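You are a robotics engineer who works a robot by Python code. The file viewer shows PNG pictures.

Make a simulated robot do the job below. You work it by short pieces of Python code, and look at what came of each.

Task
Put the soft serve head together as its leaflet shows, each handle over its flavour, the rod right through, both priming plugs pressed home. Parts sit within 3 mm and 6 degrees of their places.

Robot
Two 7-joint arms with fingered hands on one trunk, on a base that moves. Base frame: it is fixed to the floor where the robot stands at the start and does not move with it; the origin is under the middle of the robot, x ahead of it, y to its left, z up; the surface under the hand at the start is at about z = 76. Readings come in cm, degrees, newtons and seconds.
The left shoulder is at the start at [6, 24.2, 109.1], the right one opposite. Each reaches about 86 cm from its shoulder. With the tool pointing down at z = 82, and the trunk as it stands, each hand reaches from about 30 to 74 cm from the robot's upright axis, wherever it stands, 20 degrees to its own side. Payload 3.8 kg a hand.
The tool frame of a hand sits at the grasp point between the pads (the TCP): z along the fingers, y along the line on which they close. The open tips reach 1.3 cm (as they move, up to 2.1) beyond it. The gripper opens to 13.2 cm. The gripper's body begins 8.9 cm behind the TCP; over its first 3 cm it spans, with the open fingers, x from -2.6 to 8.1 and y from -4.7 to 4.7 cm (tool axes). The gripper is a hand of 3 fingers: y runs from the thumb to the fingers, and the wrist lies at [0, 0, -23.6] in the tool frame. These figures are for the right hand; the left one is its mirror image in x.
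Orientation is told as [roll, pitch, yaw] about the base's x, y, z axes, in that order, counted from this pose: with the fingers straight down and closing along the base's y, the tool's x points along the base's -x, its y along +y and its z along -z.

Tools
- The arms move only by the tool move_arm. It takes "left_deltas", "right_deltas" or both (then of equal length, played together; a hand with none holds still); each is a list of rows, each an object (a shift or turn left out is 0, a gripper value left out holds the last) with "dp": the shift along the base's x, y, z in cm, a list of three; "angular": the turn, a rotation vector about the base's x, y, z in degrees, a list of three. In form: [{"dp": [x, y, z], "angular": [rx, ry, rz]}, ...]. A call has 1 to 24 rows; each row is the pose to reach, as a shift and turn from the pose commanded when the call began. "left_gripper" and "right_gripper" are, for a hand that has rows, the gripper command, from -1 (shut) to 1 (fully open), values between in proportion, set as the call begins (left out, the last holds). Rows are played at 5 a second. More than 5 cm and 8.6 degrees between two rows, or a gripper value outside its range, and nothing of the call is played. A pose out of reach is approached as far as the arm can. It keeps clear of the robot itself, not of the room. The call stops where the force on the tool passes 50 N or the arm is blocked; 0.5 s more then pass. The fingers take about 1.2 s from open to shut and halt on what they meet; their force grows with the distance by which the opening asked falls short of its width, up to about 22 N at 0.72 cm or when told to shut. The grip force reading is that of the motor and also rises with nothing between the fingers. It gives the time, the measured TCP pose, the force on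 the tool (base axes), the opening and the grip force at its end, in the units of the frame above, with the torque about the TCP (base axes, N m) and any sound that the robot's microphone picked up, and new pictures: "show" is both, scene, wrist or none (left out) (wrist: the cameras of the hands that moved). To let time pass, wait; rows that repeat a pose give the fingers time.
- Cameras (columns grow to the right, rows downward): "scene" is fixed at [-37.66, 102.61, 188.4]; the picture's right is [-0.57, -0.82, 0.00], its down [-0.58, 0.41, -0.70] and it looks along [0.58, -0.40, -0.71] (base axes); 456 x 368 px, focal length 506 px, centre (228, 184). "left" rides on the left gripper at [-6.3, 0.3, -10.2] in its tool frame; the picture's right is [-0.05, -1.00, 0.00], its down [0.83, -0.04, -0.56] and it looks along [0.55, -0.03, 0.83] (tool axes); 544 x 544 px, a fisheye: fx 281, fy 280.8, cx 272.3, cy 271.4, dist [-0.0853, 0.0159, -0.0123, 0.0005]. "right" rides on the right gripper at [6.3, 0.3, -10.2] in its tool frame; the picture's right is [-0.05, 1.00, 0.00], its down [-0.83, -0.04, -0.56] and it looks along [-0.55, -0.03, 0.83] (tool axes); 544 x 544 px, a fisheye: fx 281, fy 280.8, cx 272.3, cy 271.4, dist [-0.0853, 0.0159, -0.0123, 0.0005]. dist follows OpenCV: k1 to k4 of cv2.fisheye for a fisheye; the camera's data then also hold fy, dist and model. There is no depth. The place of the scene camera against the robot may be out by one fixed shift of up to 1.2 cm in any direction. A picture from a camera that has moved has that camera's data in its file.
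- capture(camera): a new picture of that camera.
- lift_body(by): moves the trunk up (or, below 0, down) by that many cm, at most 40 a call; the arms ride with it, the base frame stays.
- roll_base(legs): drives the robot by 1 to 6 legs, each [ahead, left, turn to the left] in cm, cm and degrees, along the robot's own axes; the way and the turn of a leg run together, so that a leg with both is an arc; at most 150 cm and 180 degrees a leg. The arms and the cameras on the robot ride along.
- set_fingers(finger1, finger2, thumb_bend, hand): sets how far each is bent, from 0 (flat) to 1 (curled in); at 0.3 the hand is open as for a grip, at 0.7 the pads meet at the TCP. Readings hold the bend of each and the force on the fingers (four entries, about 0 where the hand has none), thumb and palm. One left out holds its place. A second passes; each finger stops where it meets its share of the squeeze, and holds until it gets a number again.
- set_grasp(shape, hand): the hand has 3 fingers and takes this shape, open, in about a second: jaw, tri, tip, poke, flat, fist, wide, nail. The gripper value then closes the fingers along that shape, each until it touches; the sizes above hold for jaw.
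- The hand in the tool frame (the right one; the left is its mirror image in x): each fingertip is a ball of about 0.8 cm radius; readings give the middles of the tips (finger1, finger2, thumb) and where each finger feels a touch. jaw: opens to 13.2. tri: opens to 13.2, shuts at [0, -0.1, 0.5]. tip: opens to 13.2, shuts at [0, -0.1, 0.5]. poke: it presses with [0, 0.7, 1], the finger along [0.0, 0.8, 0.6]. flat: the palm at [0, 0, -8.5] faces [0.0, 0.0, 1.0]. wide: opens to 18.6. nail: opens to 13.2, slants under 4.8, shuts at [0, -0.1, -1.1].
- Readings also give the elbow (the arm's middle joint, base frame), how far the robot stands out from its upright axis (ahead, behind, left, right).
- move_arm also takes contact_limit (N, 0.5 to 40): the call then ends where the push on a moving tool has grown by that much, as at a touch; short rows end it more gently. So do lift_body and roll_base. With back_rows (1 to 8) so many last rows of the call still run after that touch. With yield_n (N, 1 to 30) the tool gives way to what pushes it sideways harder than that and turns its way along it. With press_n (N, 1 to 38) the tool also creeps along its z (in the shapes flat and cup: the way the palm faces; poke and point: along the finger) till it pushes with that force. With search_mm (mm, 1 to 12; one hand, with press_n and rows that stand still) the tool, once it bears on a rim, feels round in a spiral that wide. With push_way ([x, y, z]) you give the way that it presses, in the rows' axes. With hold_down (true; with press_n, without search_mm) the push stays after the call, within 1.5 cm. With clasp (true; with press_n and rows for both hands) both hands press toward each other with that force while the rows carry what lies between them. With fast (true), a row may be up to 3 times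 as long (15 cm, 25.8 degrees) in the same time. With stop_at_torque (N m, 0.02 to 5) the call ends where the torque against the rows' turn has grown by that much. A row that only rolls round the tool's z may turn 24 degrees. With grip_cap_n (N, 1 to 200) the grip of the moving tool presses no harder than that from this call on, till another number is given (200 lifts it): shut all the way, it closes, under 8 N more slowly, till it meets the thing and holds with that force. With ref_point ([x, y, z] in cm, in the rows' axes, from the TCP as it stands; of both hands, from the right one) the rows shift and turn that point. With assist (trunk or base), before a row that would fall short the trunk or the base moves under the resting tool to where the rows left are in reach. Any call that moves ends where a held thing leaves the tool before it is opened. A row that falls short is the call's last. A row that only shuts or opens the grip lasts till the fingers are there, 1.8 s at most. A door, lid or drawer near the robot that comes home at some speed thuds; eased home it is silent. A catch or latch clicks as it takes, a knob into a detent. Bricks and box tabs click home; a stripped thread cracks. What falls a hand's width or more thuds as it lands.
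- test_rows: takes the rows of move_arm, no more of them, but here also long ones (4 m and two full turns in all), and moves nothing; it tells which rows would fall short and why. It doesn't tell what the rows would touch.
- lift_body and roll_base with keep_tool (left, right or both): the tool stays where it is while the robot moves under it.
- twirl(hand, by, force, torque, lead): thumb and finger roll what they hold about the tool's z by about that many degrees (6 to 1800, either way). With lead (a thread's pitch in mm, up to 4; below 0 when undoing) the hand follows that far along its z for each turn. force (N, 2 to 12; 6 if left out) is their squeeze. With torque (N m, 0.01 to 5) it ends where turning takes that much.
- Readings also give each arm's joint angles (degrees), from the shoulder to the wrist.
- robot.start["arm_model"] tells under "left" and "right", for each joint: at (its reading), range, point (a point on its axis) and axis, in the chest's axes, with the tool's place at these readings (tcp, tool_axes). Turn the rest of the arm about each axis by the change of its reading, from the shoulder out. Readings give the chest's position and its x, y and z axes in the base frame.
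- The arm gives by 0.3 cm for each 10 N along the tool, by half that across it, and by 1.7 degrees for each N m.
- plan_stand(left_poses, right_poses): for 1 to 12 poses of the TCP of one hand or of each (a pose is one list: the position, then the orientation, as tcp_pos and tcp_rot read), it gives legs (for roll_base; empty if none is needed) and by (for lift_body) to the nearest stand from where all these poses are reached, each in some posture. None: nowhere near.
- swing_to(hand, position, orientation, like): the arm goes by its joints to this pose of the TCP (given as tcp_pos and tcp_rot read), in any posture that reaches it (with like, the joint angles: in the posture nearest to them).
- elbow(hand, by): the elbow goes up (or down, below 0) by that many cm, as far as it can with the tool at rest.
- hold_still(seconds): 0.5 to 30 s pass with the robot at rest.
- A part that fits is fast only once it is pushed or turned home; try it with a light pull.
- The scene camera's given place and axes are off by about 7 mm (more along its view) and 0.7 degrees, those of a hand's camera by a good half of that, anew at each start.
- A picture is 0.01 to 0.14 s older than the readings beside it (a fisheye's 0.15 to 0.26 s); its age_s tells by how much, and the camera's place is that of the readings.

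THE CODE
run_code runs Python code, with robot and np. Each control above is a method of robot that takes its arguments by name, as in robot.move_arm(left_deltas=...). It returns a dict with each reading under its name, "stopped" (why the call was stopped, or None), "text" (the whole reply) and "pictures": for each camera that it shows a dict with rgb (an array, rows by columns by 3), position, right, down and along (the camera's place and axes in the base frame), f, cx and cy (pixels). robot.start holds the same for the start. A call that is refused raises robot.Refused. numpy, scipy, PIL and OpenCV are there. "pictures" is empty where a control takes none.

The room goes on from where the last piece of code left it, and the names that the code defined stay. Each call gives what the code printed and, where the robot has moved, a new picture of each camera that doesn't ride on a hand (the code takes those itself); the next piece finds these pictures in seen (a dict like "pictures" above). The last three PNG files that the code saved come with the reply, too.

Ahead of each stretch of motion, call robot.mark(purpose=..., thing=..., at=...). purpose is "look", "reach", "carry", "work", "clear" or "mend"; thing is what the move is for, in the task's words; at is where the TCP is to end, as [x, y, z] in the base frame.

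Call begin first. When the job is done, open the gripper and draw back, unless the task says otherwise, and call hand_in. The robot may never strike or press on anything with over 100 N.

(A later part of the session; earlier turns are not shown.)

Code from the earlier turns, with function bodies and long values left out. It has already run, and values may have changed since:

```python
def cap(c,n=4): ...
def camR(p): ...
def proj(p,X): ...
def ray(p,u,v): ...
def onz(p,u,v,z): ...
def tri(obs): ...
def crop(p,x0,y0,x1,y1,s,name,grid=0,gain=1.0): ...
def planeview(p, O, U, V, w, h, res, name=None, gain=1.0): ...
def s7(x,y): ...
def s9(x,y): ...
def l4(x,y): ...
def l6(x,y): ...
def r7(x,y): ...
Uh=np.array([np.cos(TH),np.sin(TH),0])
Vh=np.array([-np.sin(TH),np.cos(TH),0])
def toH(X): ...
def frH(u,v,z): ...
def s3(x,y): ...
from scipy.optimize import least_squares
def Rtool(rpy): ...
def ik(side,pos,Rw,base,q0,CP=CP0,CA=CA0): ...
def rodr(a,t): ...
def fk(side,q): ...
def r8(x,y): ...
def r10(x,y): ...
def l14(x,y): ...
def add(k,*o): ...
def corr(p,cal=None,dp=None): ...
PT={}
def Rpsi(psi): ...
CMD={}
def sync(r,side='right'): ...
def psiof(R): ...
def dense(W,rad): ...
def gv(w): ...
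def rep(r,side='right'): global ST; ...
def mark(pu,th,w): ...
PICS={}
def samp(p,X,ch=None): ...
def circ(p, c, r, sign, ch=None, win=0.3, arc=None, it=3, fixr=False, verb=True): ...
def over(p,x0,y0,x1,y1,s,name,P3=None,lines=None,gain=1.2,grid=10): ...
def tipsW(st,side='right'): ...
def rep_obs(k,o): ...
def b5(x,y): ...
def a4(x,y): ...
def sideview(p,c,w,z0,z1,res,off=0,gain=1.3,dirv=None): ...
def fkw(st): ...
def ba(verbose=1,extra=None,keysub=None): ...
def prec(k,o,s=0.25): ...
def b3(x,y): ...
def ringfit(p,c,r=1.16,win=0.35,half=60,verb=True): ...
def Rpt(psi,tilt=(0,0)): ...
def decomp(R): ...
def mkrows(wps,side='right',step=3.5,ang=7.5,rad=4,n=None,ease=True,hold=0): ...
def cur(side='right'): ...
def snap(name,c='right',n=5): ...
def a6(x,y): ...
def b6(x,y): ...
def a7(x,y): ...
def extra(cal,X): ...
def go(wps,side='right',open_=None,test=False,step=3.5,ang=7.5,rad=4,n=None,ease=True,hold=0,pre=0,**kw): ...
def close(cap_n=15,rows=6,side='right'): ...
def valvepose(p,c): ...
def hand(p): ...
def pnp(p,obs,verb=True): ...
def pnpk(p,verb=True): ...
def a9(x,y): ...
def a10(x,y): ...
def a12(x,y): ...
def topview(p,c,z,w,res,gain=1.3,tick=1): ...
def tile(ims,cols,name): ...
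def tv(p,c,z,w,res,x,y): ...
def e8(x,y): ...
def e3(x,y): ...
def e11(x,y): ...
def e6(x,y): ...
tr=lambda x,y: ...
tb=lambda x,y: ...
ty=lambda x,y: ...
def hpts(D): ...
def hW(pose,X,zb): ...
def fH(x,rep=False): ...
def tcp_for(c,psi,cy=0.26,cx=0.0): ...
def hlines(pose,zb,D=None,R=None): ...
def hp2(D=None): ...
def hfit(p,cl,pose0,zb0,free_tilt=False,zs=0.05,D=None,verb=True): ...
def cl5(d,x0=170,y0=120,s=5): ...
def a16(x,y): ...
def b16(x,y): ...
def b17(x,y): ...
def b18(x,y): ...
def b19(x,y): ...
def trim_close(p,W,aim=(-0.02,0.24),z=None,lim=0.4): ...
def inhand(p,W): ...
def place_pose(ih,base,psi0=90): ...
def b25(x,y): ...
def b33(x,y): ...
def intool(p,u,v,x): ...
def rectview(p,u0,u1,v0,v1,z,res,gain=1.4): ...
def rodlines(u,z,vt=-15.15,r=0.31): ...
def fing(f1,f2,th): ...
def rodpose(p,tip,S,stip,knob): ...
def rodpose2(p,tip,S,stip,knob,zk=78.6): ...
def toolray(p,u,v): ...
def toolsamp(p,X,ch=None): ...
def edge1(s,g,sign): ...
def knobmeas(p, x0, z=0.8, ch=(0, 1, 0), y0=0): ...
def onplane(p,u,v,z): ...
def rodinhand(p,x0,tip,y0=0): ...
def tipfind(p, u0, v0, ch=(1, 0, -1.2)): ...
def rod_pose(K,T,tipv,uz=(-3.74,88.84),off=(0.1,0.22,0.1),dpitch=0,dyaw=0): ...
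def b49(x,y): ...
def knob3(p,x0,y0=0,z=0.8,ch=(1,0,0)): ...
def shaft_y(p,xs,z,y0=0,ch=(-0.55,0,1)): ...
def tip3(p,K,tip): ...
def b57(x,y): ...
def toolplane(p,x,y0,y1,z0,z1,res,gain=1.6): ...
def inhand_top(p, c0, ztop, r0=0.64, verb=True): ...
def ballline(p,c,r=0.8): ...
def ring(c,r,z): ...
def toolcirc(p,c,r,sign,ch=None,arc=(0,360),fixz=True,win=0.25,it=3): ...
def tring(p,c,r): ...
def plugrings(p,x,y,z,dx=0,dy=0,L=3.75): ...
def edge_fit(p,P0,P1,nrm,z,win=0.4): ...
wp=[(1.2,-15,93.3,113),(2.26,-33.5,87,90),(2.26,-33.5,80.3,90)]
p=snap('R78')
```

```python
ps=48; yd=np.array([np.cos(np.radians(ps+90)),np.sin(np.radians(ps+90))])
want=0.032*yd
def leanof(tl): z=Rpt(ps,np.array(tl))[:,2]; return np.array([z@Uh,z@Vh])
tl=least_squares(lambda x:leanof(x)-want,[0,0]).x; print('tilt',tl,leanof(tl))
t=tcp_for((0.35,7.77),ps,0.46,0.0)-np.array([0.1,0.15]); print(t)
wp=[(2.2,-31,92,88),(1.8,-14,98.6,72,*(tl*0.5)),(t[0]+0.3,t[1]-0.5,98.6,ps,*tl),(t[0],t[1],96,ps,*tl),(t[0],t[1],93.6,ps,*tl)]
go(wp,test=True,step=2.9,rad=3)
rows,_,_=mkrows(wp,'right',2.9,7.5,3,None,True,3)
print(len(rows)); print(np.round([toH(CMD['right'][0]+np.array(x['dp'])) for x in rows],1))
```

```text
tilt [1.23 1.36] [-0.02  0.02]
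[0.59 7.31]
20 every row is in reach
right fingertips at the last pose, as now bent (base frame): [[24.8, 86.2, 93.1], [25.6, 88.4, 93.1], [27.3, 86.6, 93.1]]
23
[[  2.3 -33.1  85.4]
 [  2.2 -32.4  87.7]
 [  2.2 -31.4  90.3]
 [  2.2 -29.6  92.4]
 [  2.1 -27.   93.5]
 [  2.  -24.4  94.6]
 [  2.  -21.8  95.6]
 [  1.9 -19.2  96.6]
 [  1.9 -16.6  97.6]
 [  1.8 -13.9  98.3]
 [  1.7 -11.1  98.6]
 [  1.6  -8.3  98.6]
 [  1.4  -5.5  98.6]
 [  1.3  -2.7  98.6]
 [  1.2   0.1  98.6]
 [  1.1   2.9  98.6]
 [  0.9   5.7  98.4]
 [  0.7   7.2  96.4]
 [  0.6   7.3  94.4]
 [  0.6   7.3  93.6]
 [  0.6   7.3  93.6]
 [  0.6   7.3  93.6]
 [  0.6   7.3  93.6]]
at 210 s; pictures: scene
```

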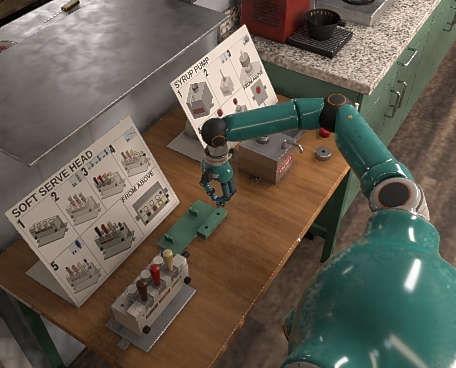

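```python
r=go(wp,step=2.9,rad=3,hold=3)
p=snap('R79'); s=snap('S79','scene')
h,R=hand(p); print('hand',toH(h), 'tool z axis',R[:,2]@Uh,R[:,2]@Vh)
zt=93.6-87.74
over(p,190,160,360,310,6,'a.png',P3={'h':PT['holeL']},gain=1.4)
crop(s,90,250,180,340,10,'b.png',10,1.4)
```

```text
t 214.9 stopped: None | uvz [ 0.52  7.34 93.44] rot [2.1, 0.4, 70.3] psi 48.0 | F [ 0.06  0.41 -0.5 ] T [-0.01  0.    0.03] | w 0.52 gf 8.1
   ff [3.8, 5.1, 0.1, 0.1, 7.8, 0.0] tips [[1.14, 1.1, 0.48], [-1.16, 0.99, 0.52], [0.01, -1.08, 0.34]] q [122.2, 9.9, -71.8, 48.3, 95.0, -94.4, -73.2]
    ["right joints allow a turn about the tool's z of: [250.0, -90.0]"]
   read-cmd [-0.07  0.03 -0.16]
   touch [[0.68, 0.78, 0.49], [-0.64, 0.76, 0.54], [0.1, -0.49, 0.47]]
hand [ 0.54  7.28 93.48] tool z axis -0.03205013057204893 0.018199980621264496
at 215 s; pictures: scene, a.png, b.png
```

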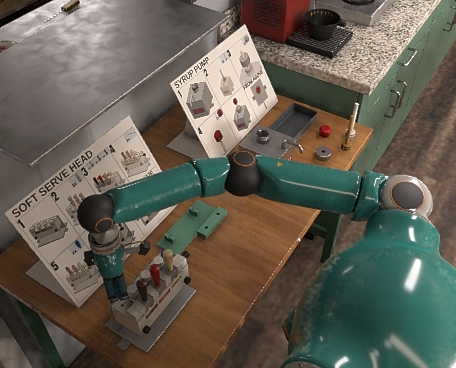

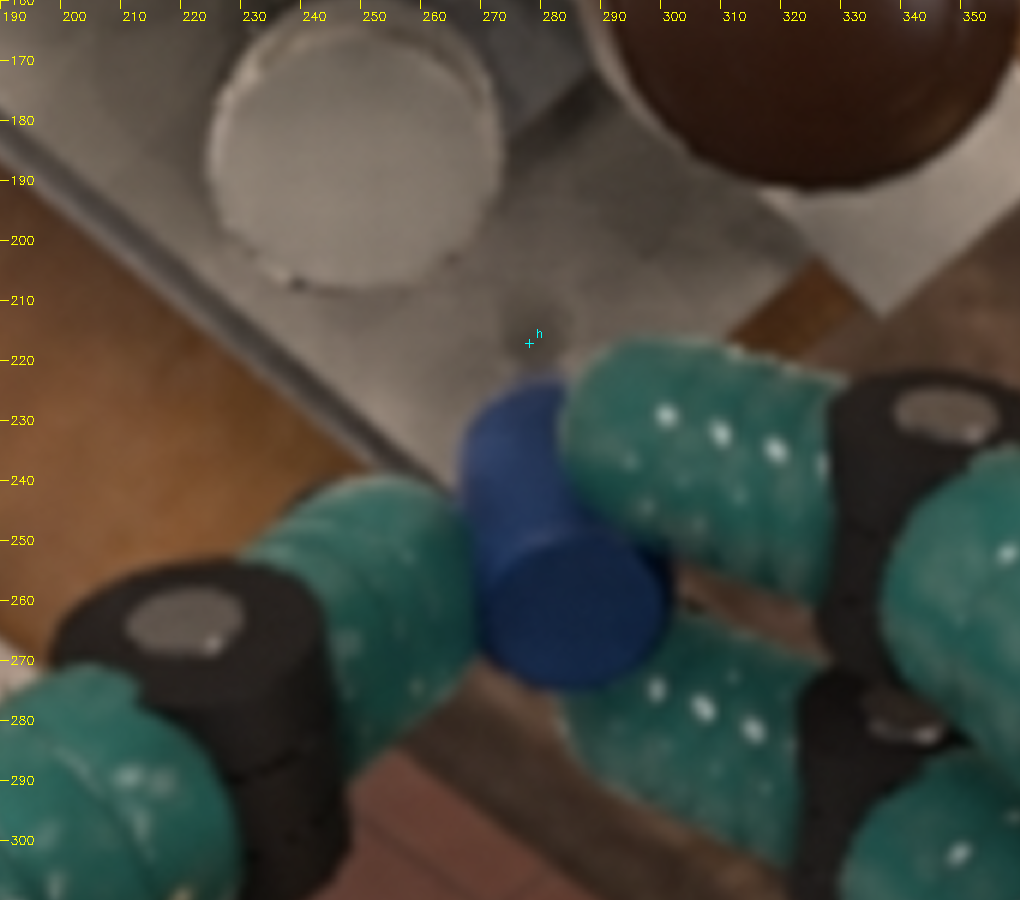

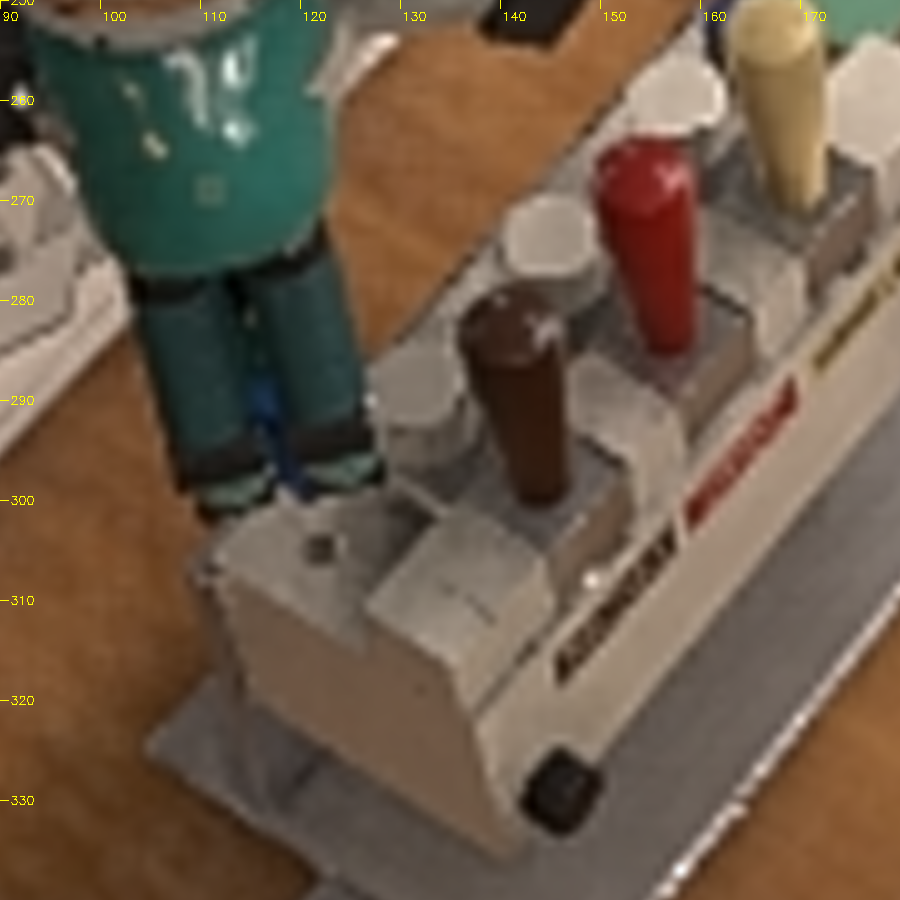

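```python
p=snap('R80',n=12); h,R=hand(p); print('hand',toH(h))
zt=93.55-87.74
c,r_,c2,m=toolcirc(p,(0.0,0.3,zt),0.43,-1,win=0.2); print('hole',c,r_,m,'px',proj(corr(p),h+R@c))
def stretch(p,x0,y0,x1,y1,s,lo,hi,lines=()):
    q=dict(p); q['rgb']=np.clip((p['rgb']-lo)*255/(hi-lo),0,255)
    return over(q,x0,y0,x1,y1,s,None,P3={},lines=list(lines),gain=1)
print(p['rgb'][214,279],p['rgb'][214,268],p['rgb'][205,279])
a=stretch(p,255,195,310,285,10,30,125,[tring(p,c,0.43)]+plugrings(p,-0.02,0.48,-0.05,dx=-0.005,dy=-0.036))
b=stretch(p,255,195,310,285,10,30,125)
tile([a,b],2,'a.png')
tip=np.array([-0.04,0.345,3.7]); W=lambda x:toH(h+R@np.array(x))
print('hole',W(c),'stem tip',W(tip),'top',W((-0.02,0.48,-0.05)))
```

```text
hand [ 0.54  7.28 93.48]
hole [-0.18  0.32  5.81] 0.3793106820264921 0.014145405383889129 px [279.23 215.23]
[55.25 48.75 42.75] [76.75 68.33 61.25] [67.75 60.58 54.  ]
hole [ 0.23  7.74 87.68] stem tip [ 0.19  7.61 89.79] top [ 0.2   7.62 93.54]
at 215 s; pictures: a.png
```

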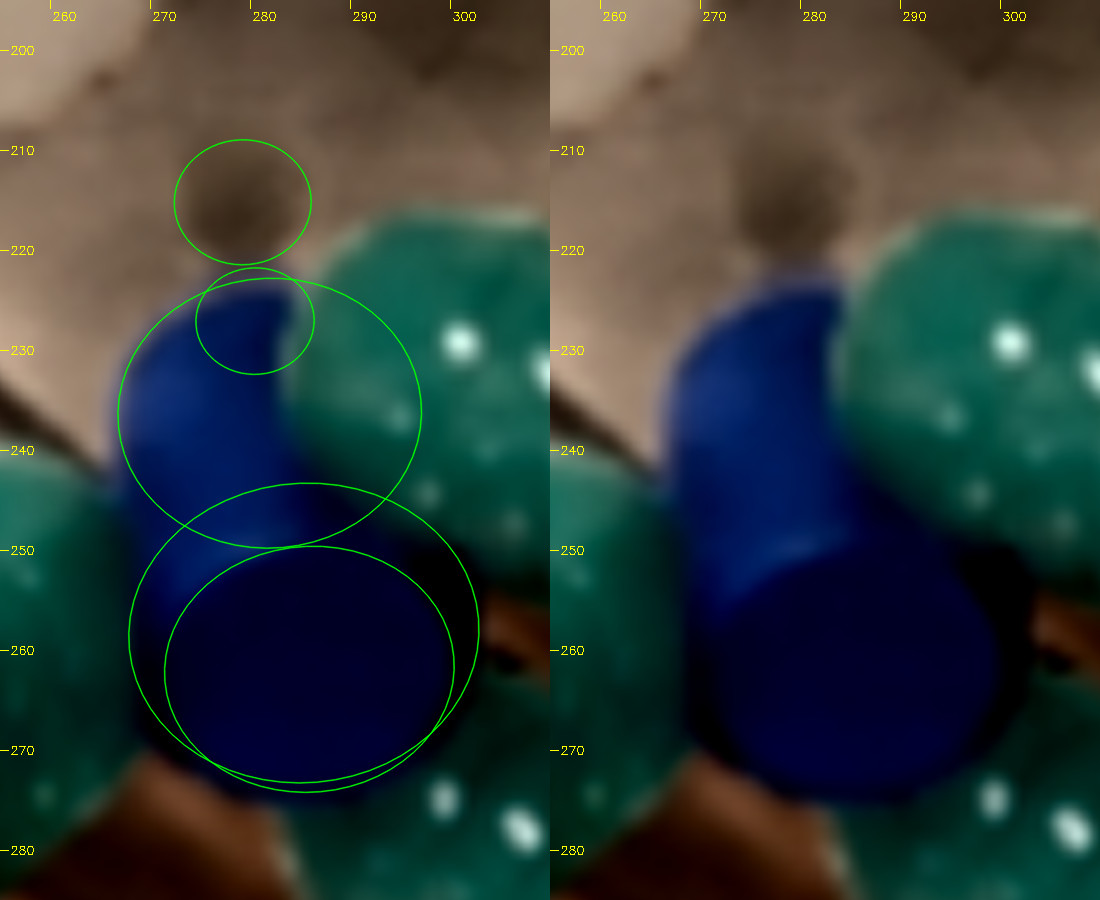

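```python
p=PICS['R80']
circ(p,(-0.4,4.65,90.58),1.15,+1,win=0.25)
print('left edge v',9.2+edge_fit(p,(-2.2,9.2),(-1.6,9.2),(0,1),87.74),'back edge u',2.4+edge_fit(p,(2.4,3.5),(2.4,7),(1,0),87.74,0.3))
circ(p,(0.23,7.74,87.74),0.43,-1,win=0.15,fixr=True)
print({k:toH(PT[k]) for k in ('holeL','boreL','topBL','lugBL','topBR','holeR')})
tile([rectview(p,-3.2,3.2,3,10.4,87.74,110,gain=2.2)],1,'a.png')
```

```text
R80 circle [-0.58  4.51 90.58] r 1.246 px [249.11 184.5 ] mad 0.022
left edge v 9.17 back edge u 2.175
R80 circle [ 0.19  7.67 87.74] r 0.430 px [279.05 214.39] mad 0.033
{'holeL': array([ 0.35,  7.77, 87.75]), 'boreL': array([-0.34,  4.69, 87.74]), 'topBL': array([ 2.36,  9.27, 87.75]), 'lugBL': array([-2.46,  9.21, 89.91]), 'topBR': array([ 2.42, -9.09, 87.74]), 'holeR': array([ 0.37, -7.59, 87.74])}
at 215 s; pictures: a.png
```

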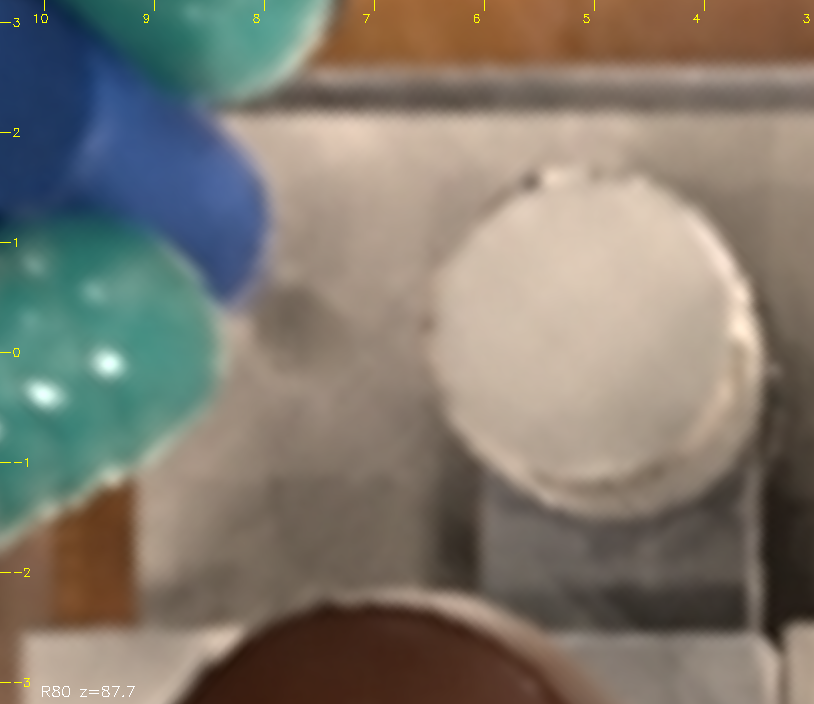

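```python
c=cur()
r=go([(c[0]+0.02,c[1]+0.07,92.4,ps,*tl),(c[0]+0.02,c[1]+0.07,90.4,ps,*tl)],n=13,rad=0.5,hold=2,contact_limit=4)
p=snap('R81'); s=snap('S81','scene')
over(p,200,170,360,320,6,'a.png',P3={'h':PT['holeL']},gain=1.9)
crop(s,90,250,180,340,10,'b.png',10,1.4)
```

```text
t 218.1 stopped: None | uvz [ 0.6   7.56 90.39] rot [2.1, 0.4, 70.3] psi 48.0 | F [ 0.27 -1.19 -0.7 ] T [ 0.02  0.01 -0.02] | w 0.52 gf 8.2
   ff [4.1, 4.9, 0.0, 0.0, 7.9, 0.0] tips [[1.14, 1.1, 0.48], [-1.16, 0.99, 0.52], [0.01, -1.08, 0.34]] q [120.4, 9.1, -74.9, 48.3, 95.4, -91.1, -73.2]
    ["right joints allow a turn about the tool's z of: [250.0, -100.0]"]
   read-cmd [-0.01  0.17 -0.01]
   touch [[0.78, 0.76, 0.5], [-0.7, 0.66, 0.4], [0.17, -0.48, 0.34]]
at 218 s; pictures: scene, a.png, b.png
```

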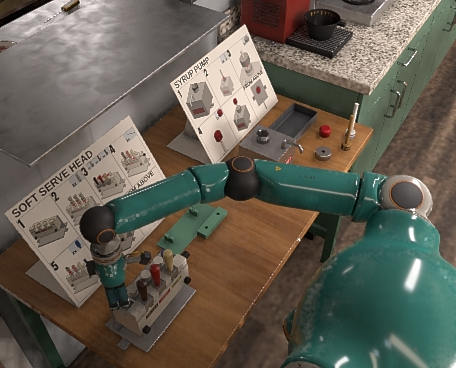

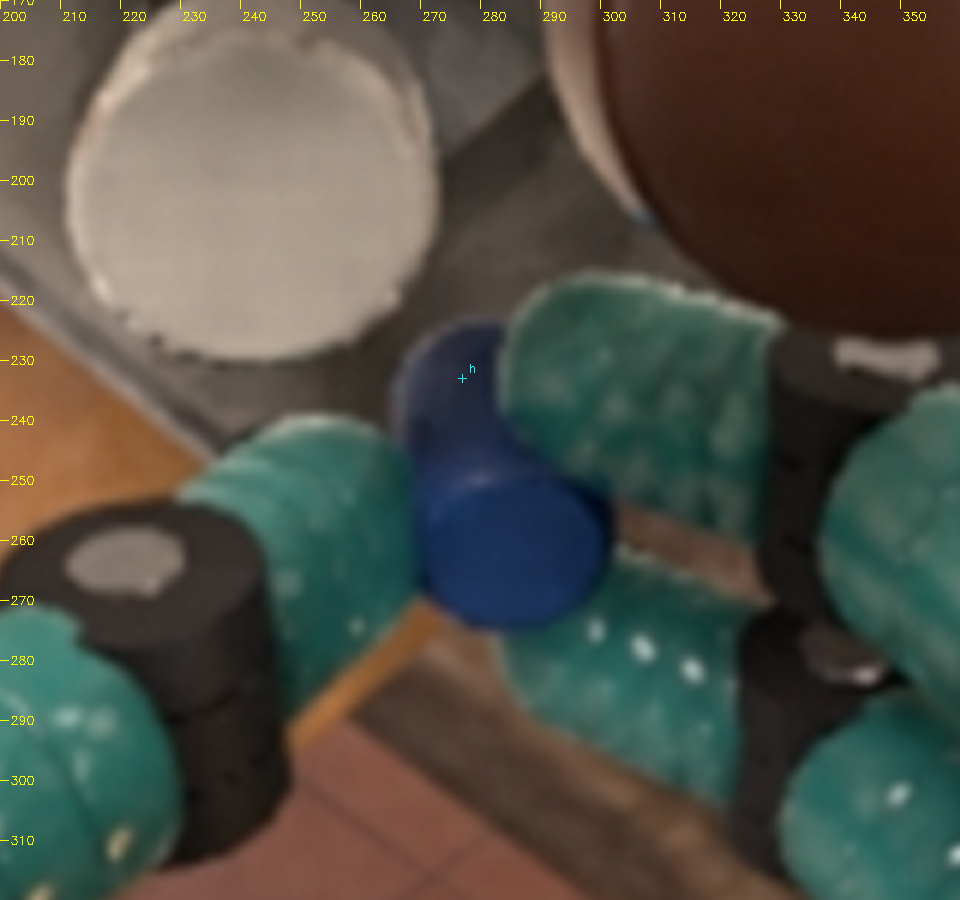

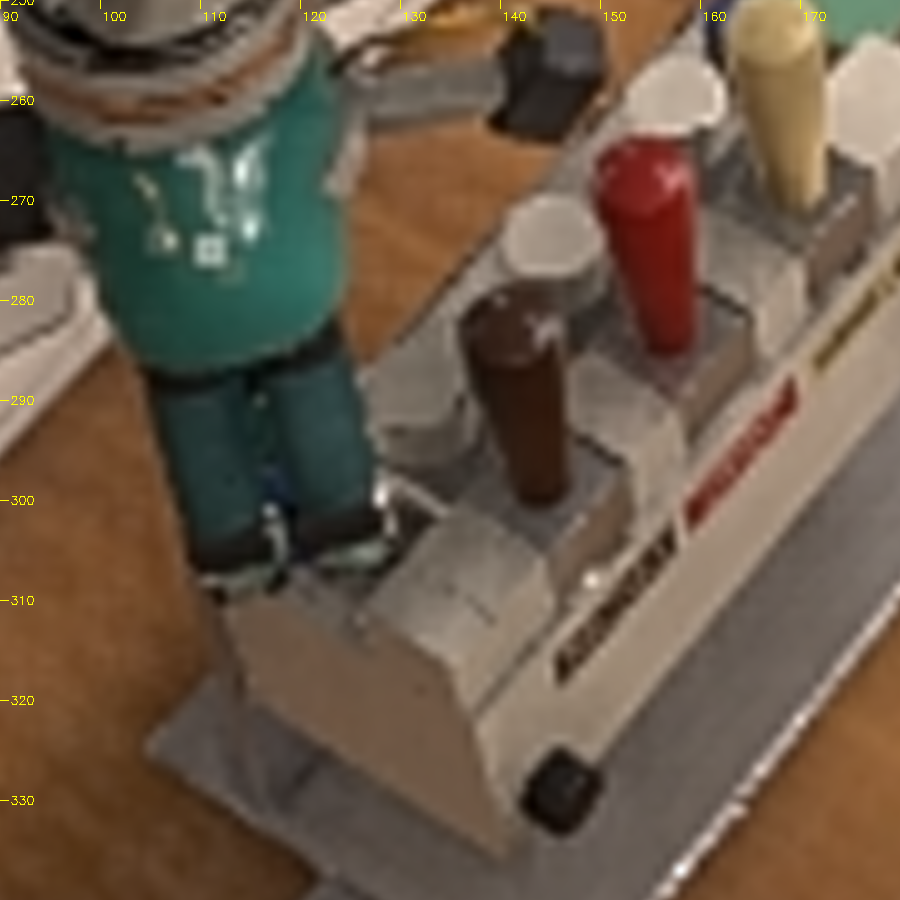

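```python
mark('work','second priming plug',(0.6,7.4,89.8))
c=cur()
r=go([(c[0],c[1],89.55,ps,*tl)],n=11,ease=False,hold=2,contact_limit=8)
p=snap('R82')
over(p,200,170,360,320,6,'a.png',P3={'h':PT['holeL']},gain=1.9)
```

```text
t 220.9 stopped: None | uvz [ 0.59  7.6  89.87] rot [2.2, 0.3, 70.2] psi 47.9 | F [0.65 0.27 5.6 ] T [ 0.01 -0.    0.02] | w 0.57 gf 8.5
   ff [4.7, 5.5, 0.0, 0.0, 9.0, 0.0] tips [[1.14, 1.1, 0.48], [-1.16, 0.99, 0.52], [0.01, -1.08, 0.34]] q [119.7, 9.2, -74.9, 48.9, 95.0, -90.6, -73.0]
    ["right joints allow a turn about the tool's z of: [240.0, -100.0]", 'heard: snap']
   read-cmd [-0.03  0.21  0.32]
   touch [[0.73, 0.86, 0.5], [-0.7, 0.71, 0.57], [0.11, -0.42, 0.43]]
at 221 s; pictures: scene, a.png
```

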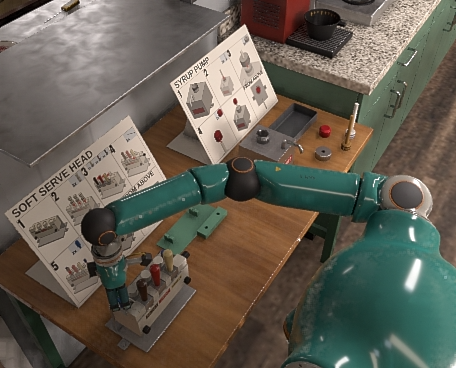

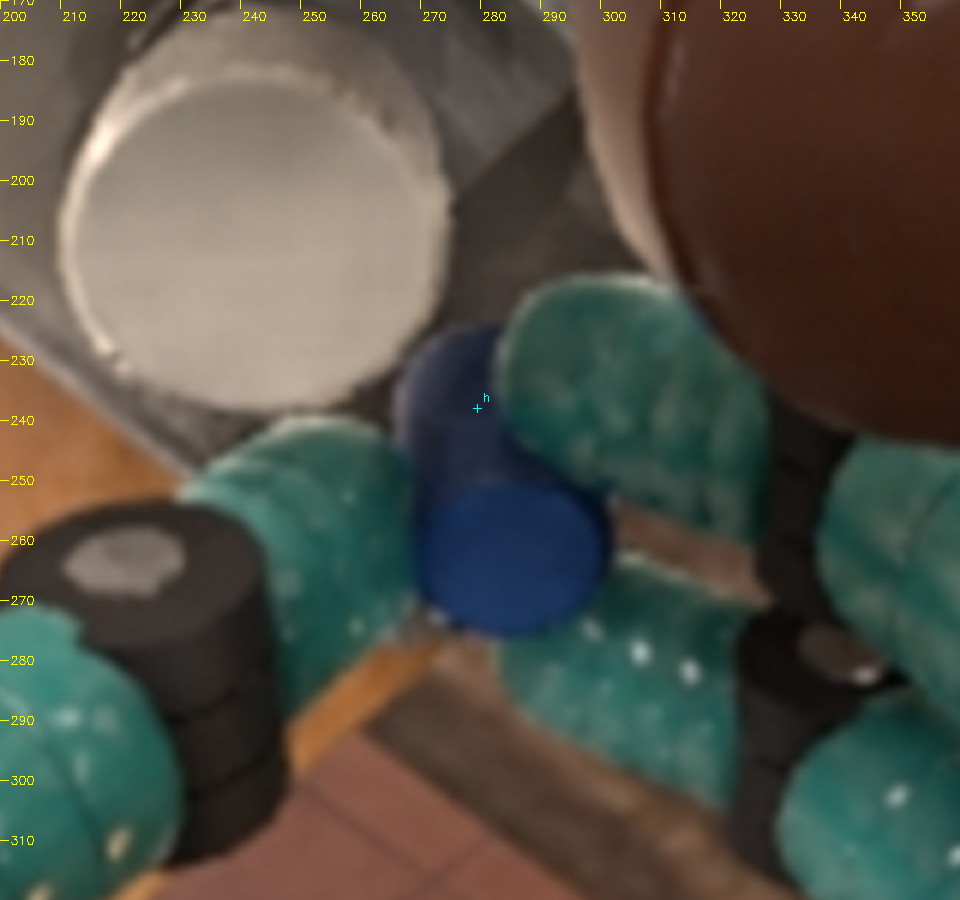

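```python
c=cur()
r=go([(c[0],c[1],90.05,ps,*tl)],n=5,ease=False,hold=3,contact_limit=9)
print([l for l in r['text'].split('\n') if 'mean' in l or 'heard' in l])
```

```text
t 222.7 stopped: None | uvz [ 0.57  7.55 90.02] rot [2.0, 0.4, 70.3] psi 48.0 | F [ 0.52  0.22 -2.9 ] T [ 0.04 -0.02 -0.02] | w 0.49 gf 7.8
   ff [4.4, 5.2, 0.0, 0.0, 6.4, 0.0] tips [[1.14, 1.1, 0.48], [-1.16, 0.99, 0.52], [0.01, -1.08, 0.34]] q [119.8, 9.3, -74.8, 49.0, 94.9, -90.8, -73.0]
    ["right joints allow a turn about the tool's z of: [240.0, -100.0]"]
   read-cmd [-0.04  0.17 -0.03]
   touch [[0.68, 0.89, 0.45], [-0.68, 0.71, 0.52], [0.03, -0.39, 0.38]]
['left_mean force: [0.3, -0.31, -0.12]', 'right_mean force: [-0.48, 0.67, -2.37]']
at 223 s; pictures: scene
```

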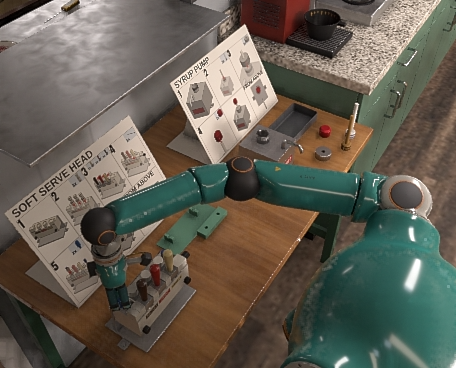

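```python
mark('clear','second priming plug',(0.6,7.4,94))
dz=[-0.08,-0.05,0.1,0.4,1.0,2.0,3.1,3.9,3.9,3.9]
rows=[{'dp':[0.,0.,float(z)]} for z in dz]
r=robot.move_arm(right_deltas=rows,right_gripper=gv(1.5)); rep(r)
if not r['stopped']: CMD['right']=(CMD['right'][0]+np.array([0,0,3.9]),CMD['right'][1])
print(cur())
p=snap('R83',n=8); s=snap('S83','scene')
tile([rectview(p,-3.2,3.2,3,10.4,87.74,110,gain=2.2)],1,'a.png')
crop(s,90,230,210,350,8,'b.png',10,1.4)
print('left edge v',9.2+edge_fit(p,(-2.2,9.2),(-1.6,9.2),(0,1),87.74),'back edge u',2.4+edge_fit(p,(2.4,3.5),(2.4,6.5),(1,0),87.74,0.3))
```

```text
t 225.7 stopped: None | uvz [ 0.38  7.57 93.81] rot [2.0, 0.4, 70.3] psi 48.0 | F [ 0.28  0.42 -0.8 ] T [ 0.    0.03 -0.03] | w 1.56 gf 0.0
   ff [0.0, 0.0, 0.0, 0.0, 0.0, 0.0] tips [[1.25, 1.67, 0.57], [-1.13, 1.55, 0.68], [-0.03, -1.75, 0.35]] q [123.0, 9.8, -72.4, 48.0, 96.0, -94.4, -73.2]
    ["right joints allow a turn about the tool's z of: [250.0, -90.0]"]
[ 0.61  7.38 93.95 48.    1.23  1.36]
left edge v 9.29 back edge u 2.13
at 226 s; pictures: scene, a.png, b.png
```

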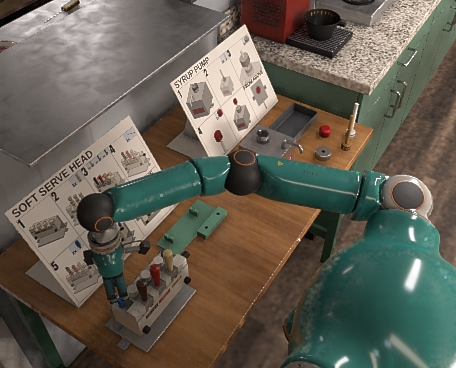

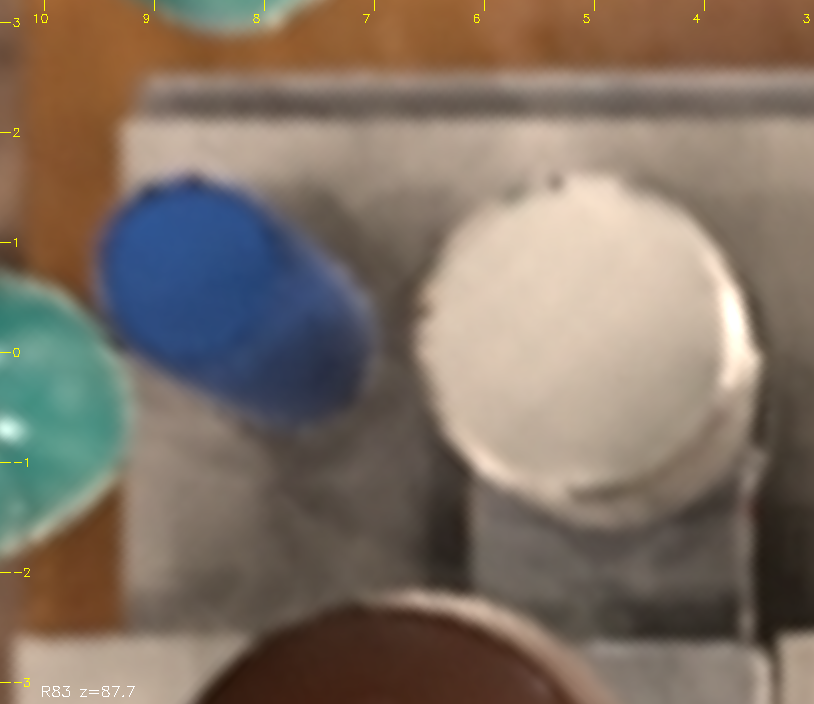

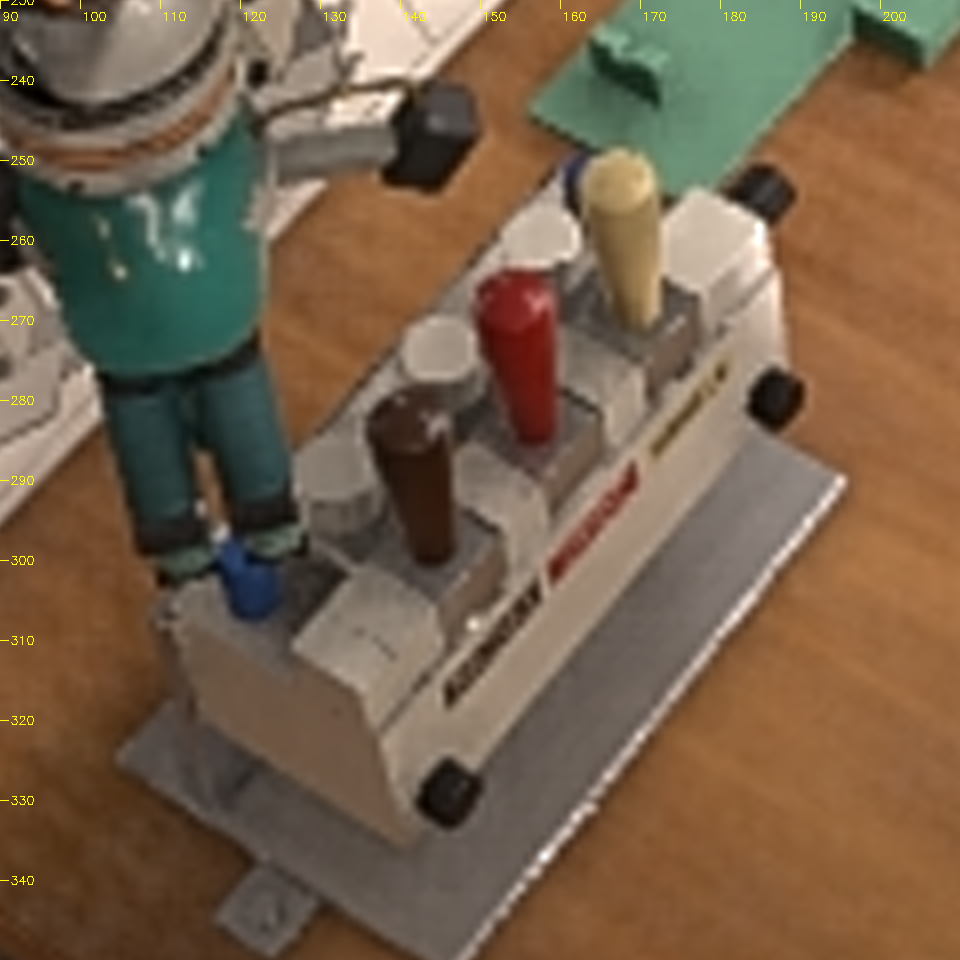

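```python
mark('clear','soft serve head',(-6,-9,108))
wp=[(0.6,7.4,103,ps,0,0),(-6,-9,108,80,0,0)]
go(wp,test=True,rad=3)
r=go(wp,rad=3,hold=2,open_=13.2)
p=snap('R84',n=10); s=snap('S84','scene',n=10)
over(p,170,170,390,420,4.4,'a.png',P3={},gain=1.4)
crop(s,90,230,210,360,8,'b.png',10,1.3)
tile([rectview(p,-7,4,-13,11,89.9,48,gain=1.4)],1,'c.png')
```

```text
10 every row is in reach
right fingertips at the last pose, as now bent (base frame): [[25.0, 67.8, 107.5], [24.5, 70.2, 107.3], [28.0, 69.7, 107.5]]
t 228.2 stopped: None | uvz [ -5.9   -9.01 107.83] rot [0.1, 0.1, 102.4] psi 80.1 | F [-0.26 -0.11  0.2 ] T [-0.01  0.06  0.02] | w 13.06 gf 0.1
   ff [0.1, 0.0, 0.0, 0.0, 0.0, 0.0] tips [[1.26, 7.33, 0.55], [-1.19, 7.38, 0.45], [-0.07, -7.48, 0.48]] q [130.2, 45.1, -68.7, 90.0, 111.3, -103.2, -92.4]
    ["right joints allow a turn about the tool's z of: [290.0, -80.0]"]
   read-cmd [ 0.1  -0.01 -0.17]
at 228 s; pictures: scene, a.png, b.png, c.png
```

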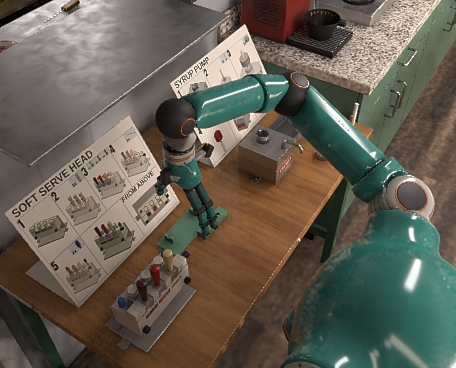

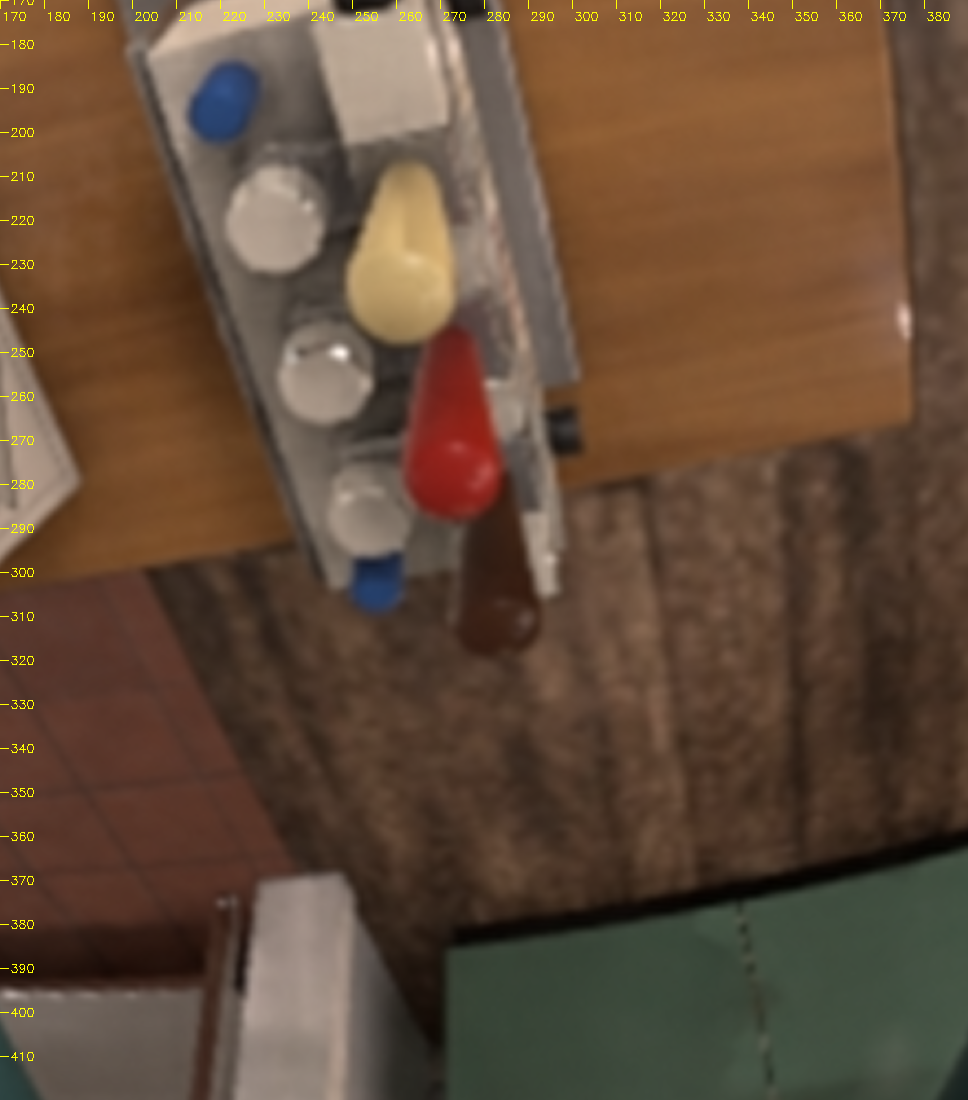

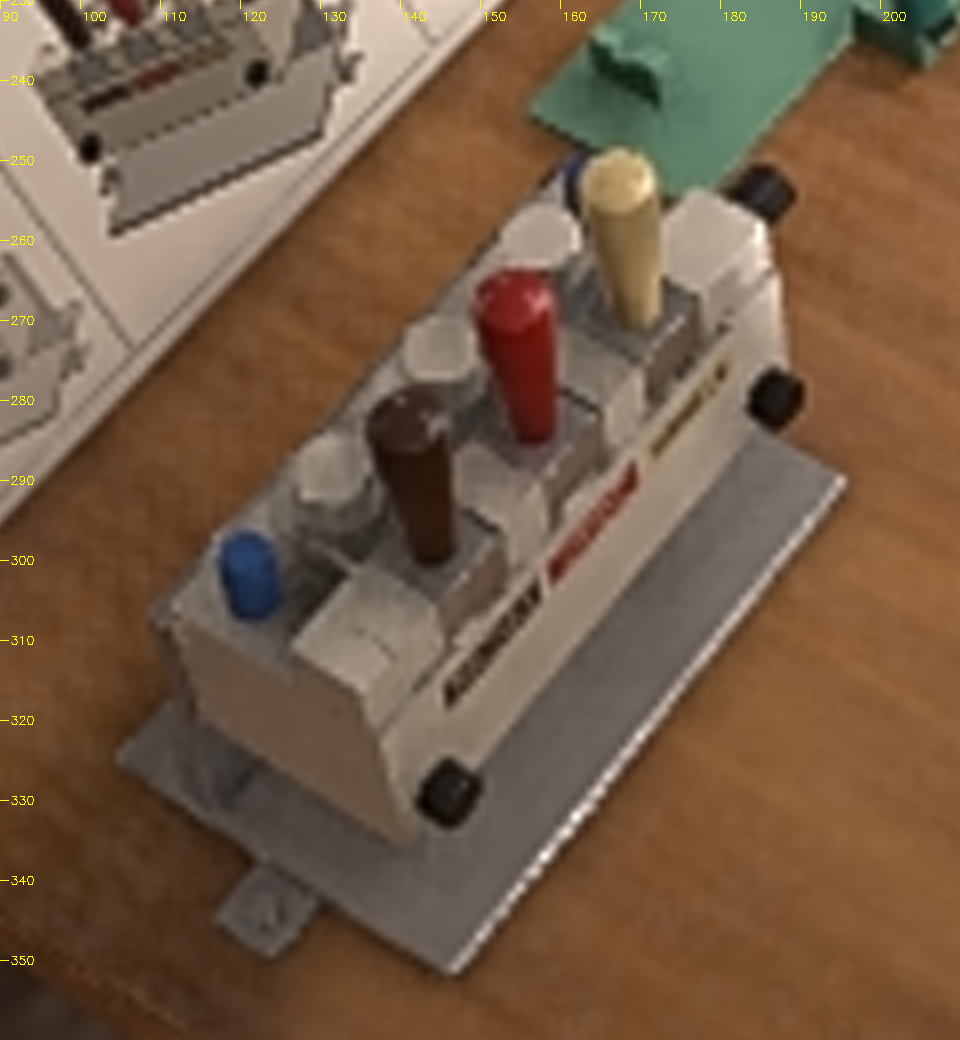

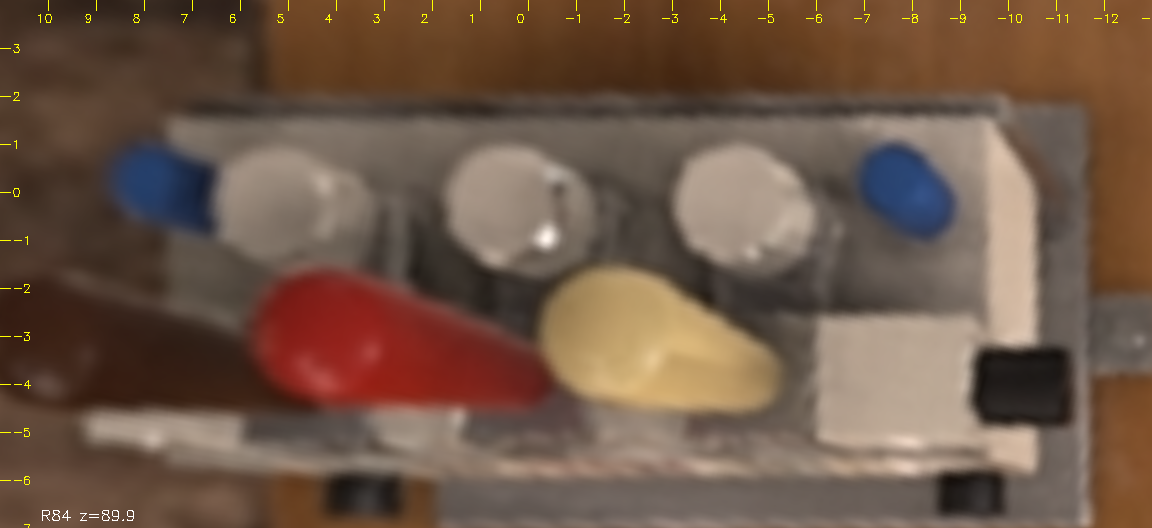

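```python
a,b=PICS['S0'],PICS['S84']
tile([crop(a,0,20,400,368,1.45,None,0,1.2),crop(b,0,20,400,368,1.45,None,0,1.2)],2,'a.png')
tile([crop(PICS['S63'],165,240,200,270,16,None,5,1.4),crop(b,165,240,200,270,16,None,5,1.4)],2,'b.png')
p=PICS['R84']
tile([rectview(p,-6,-1.5,-12.5,-7,89.1,130,gain=1.8)],1,'c.png')
```

```text
Traceback (most recent call last):
  File "code135", line 1, in <module>
    a,b=PICS['S0'],PICS['S84']
        ~~~~^^^^^^
KeyError: 'S0'
at 228 s; pictures: none, as the robot has not moved
```

```python
a=dict(robot.start['pictures']['scene']); a['rgb']=np.asarray(a['rgb'],np.float32); b=PICS['S84']
tile([crop(a,0,20,400,368,1.45,None,0,1.2),crop(b,0,20,400,368,1.45,None,0,1.2)],2,'a.png')
tile([crop(PICS['S63'],165,240,200,270,16,None,5,1.4),crop(b,165,240,200,270,16,None,5,1.4)],2,'b.png')
p=PICS['R84']
tile([rectview(p,-6,-1.5,-12.5,-7,89.1,130,gain=1.8)],1,'c.png')
```

```text
at 228 s; pictures: a.png, b.png, c.png
```

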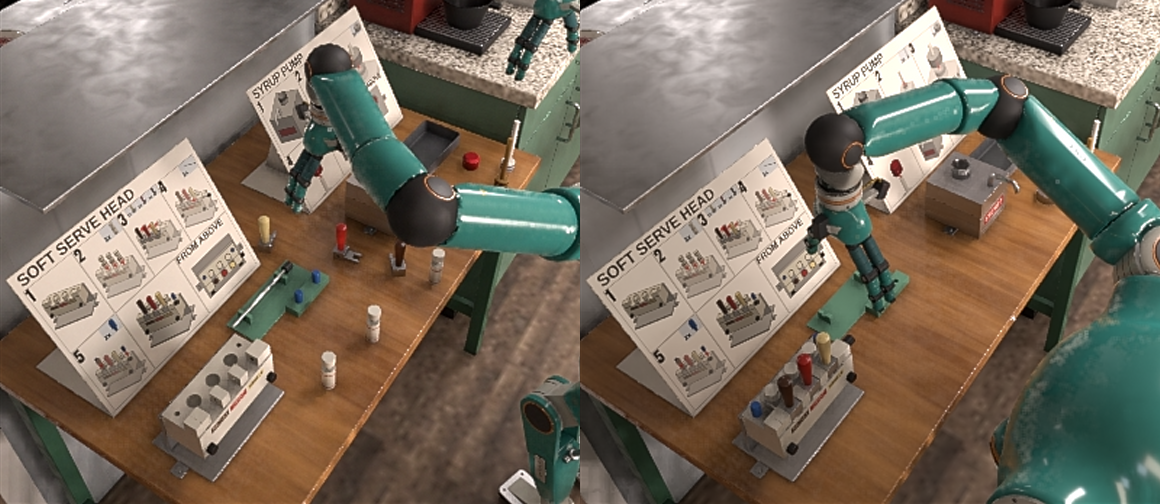

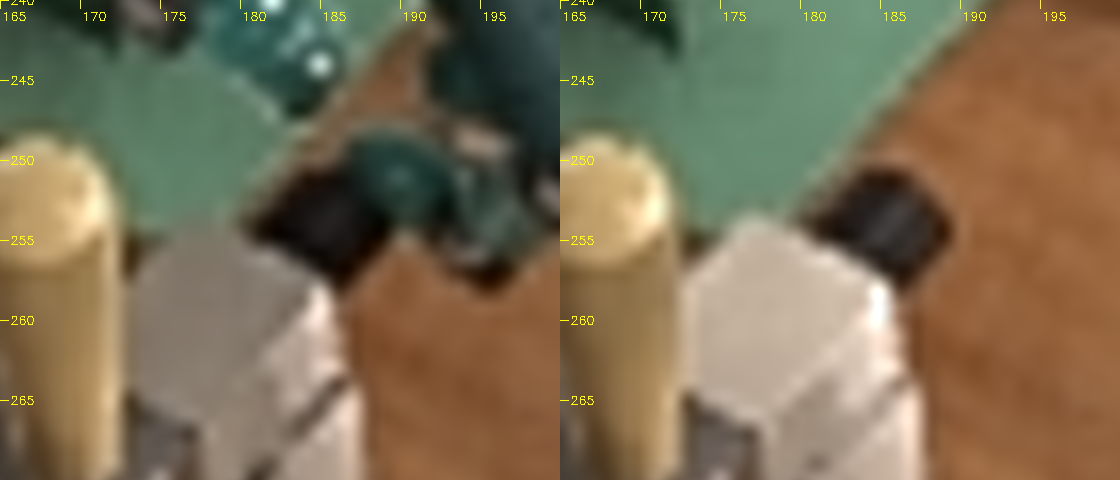

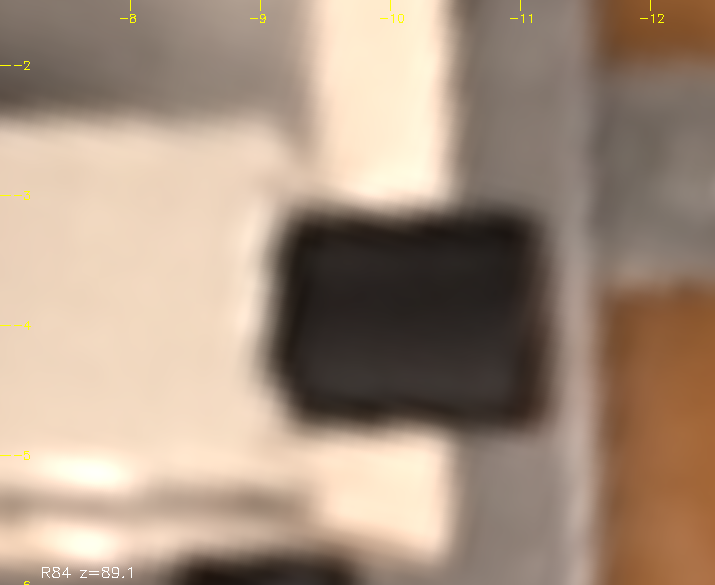

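Request:
hand_in()

```text
Handed in.
```

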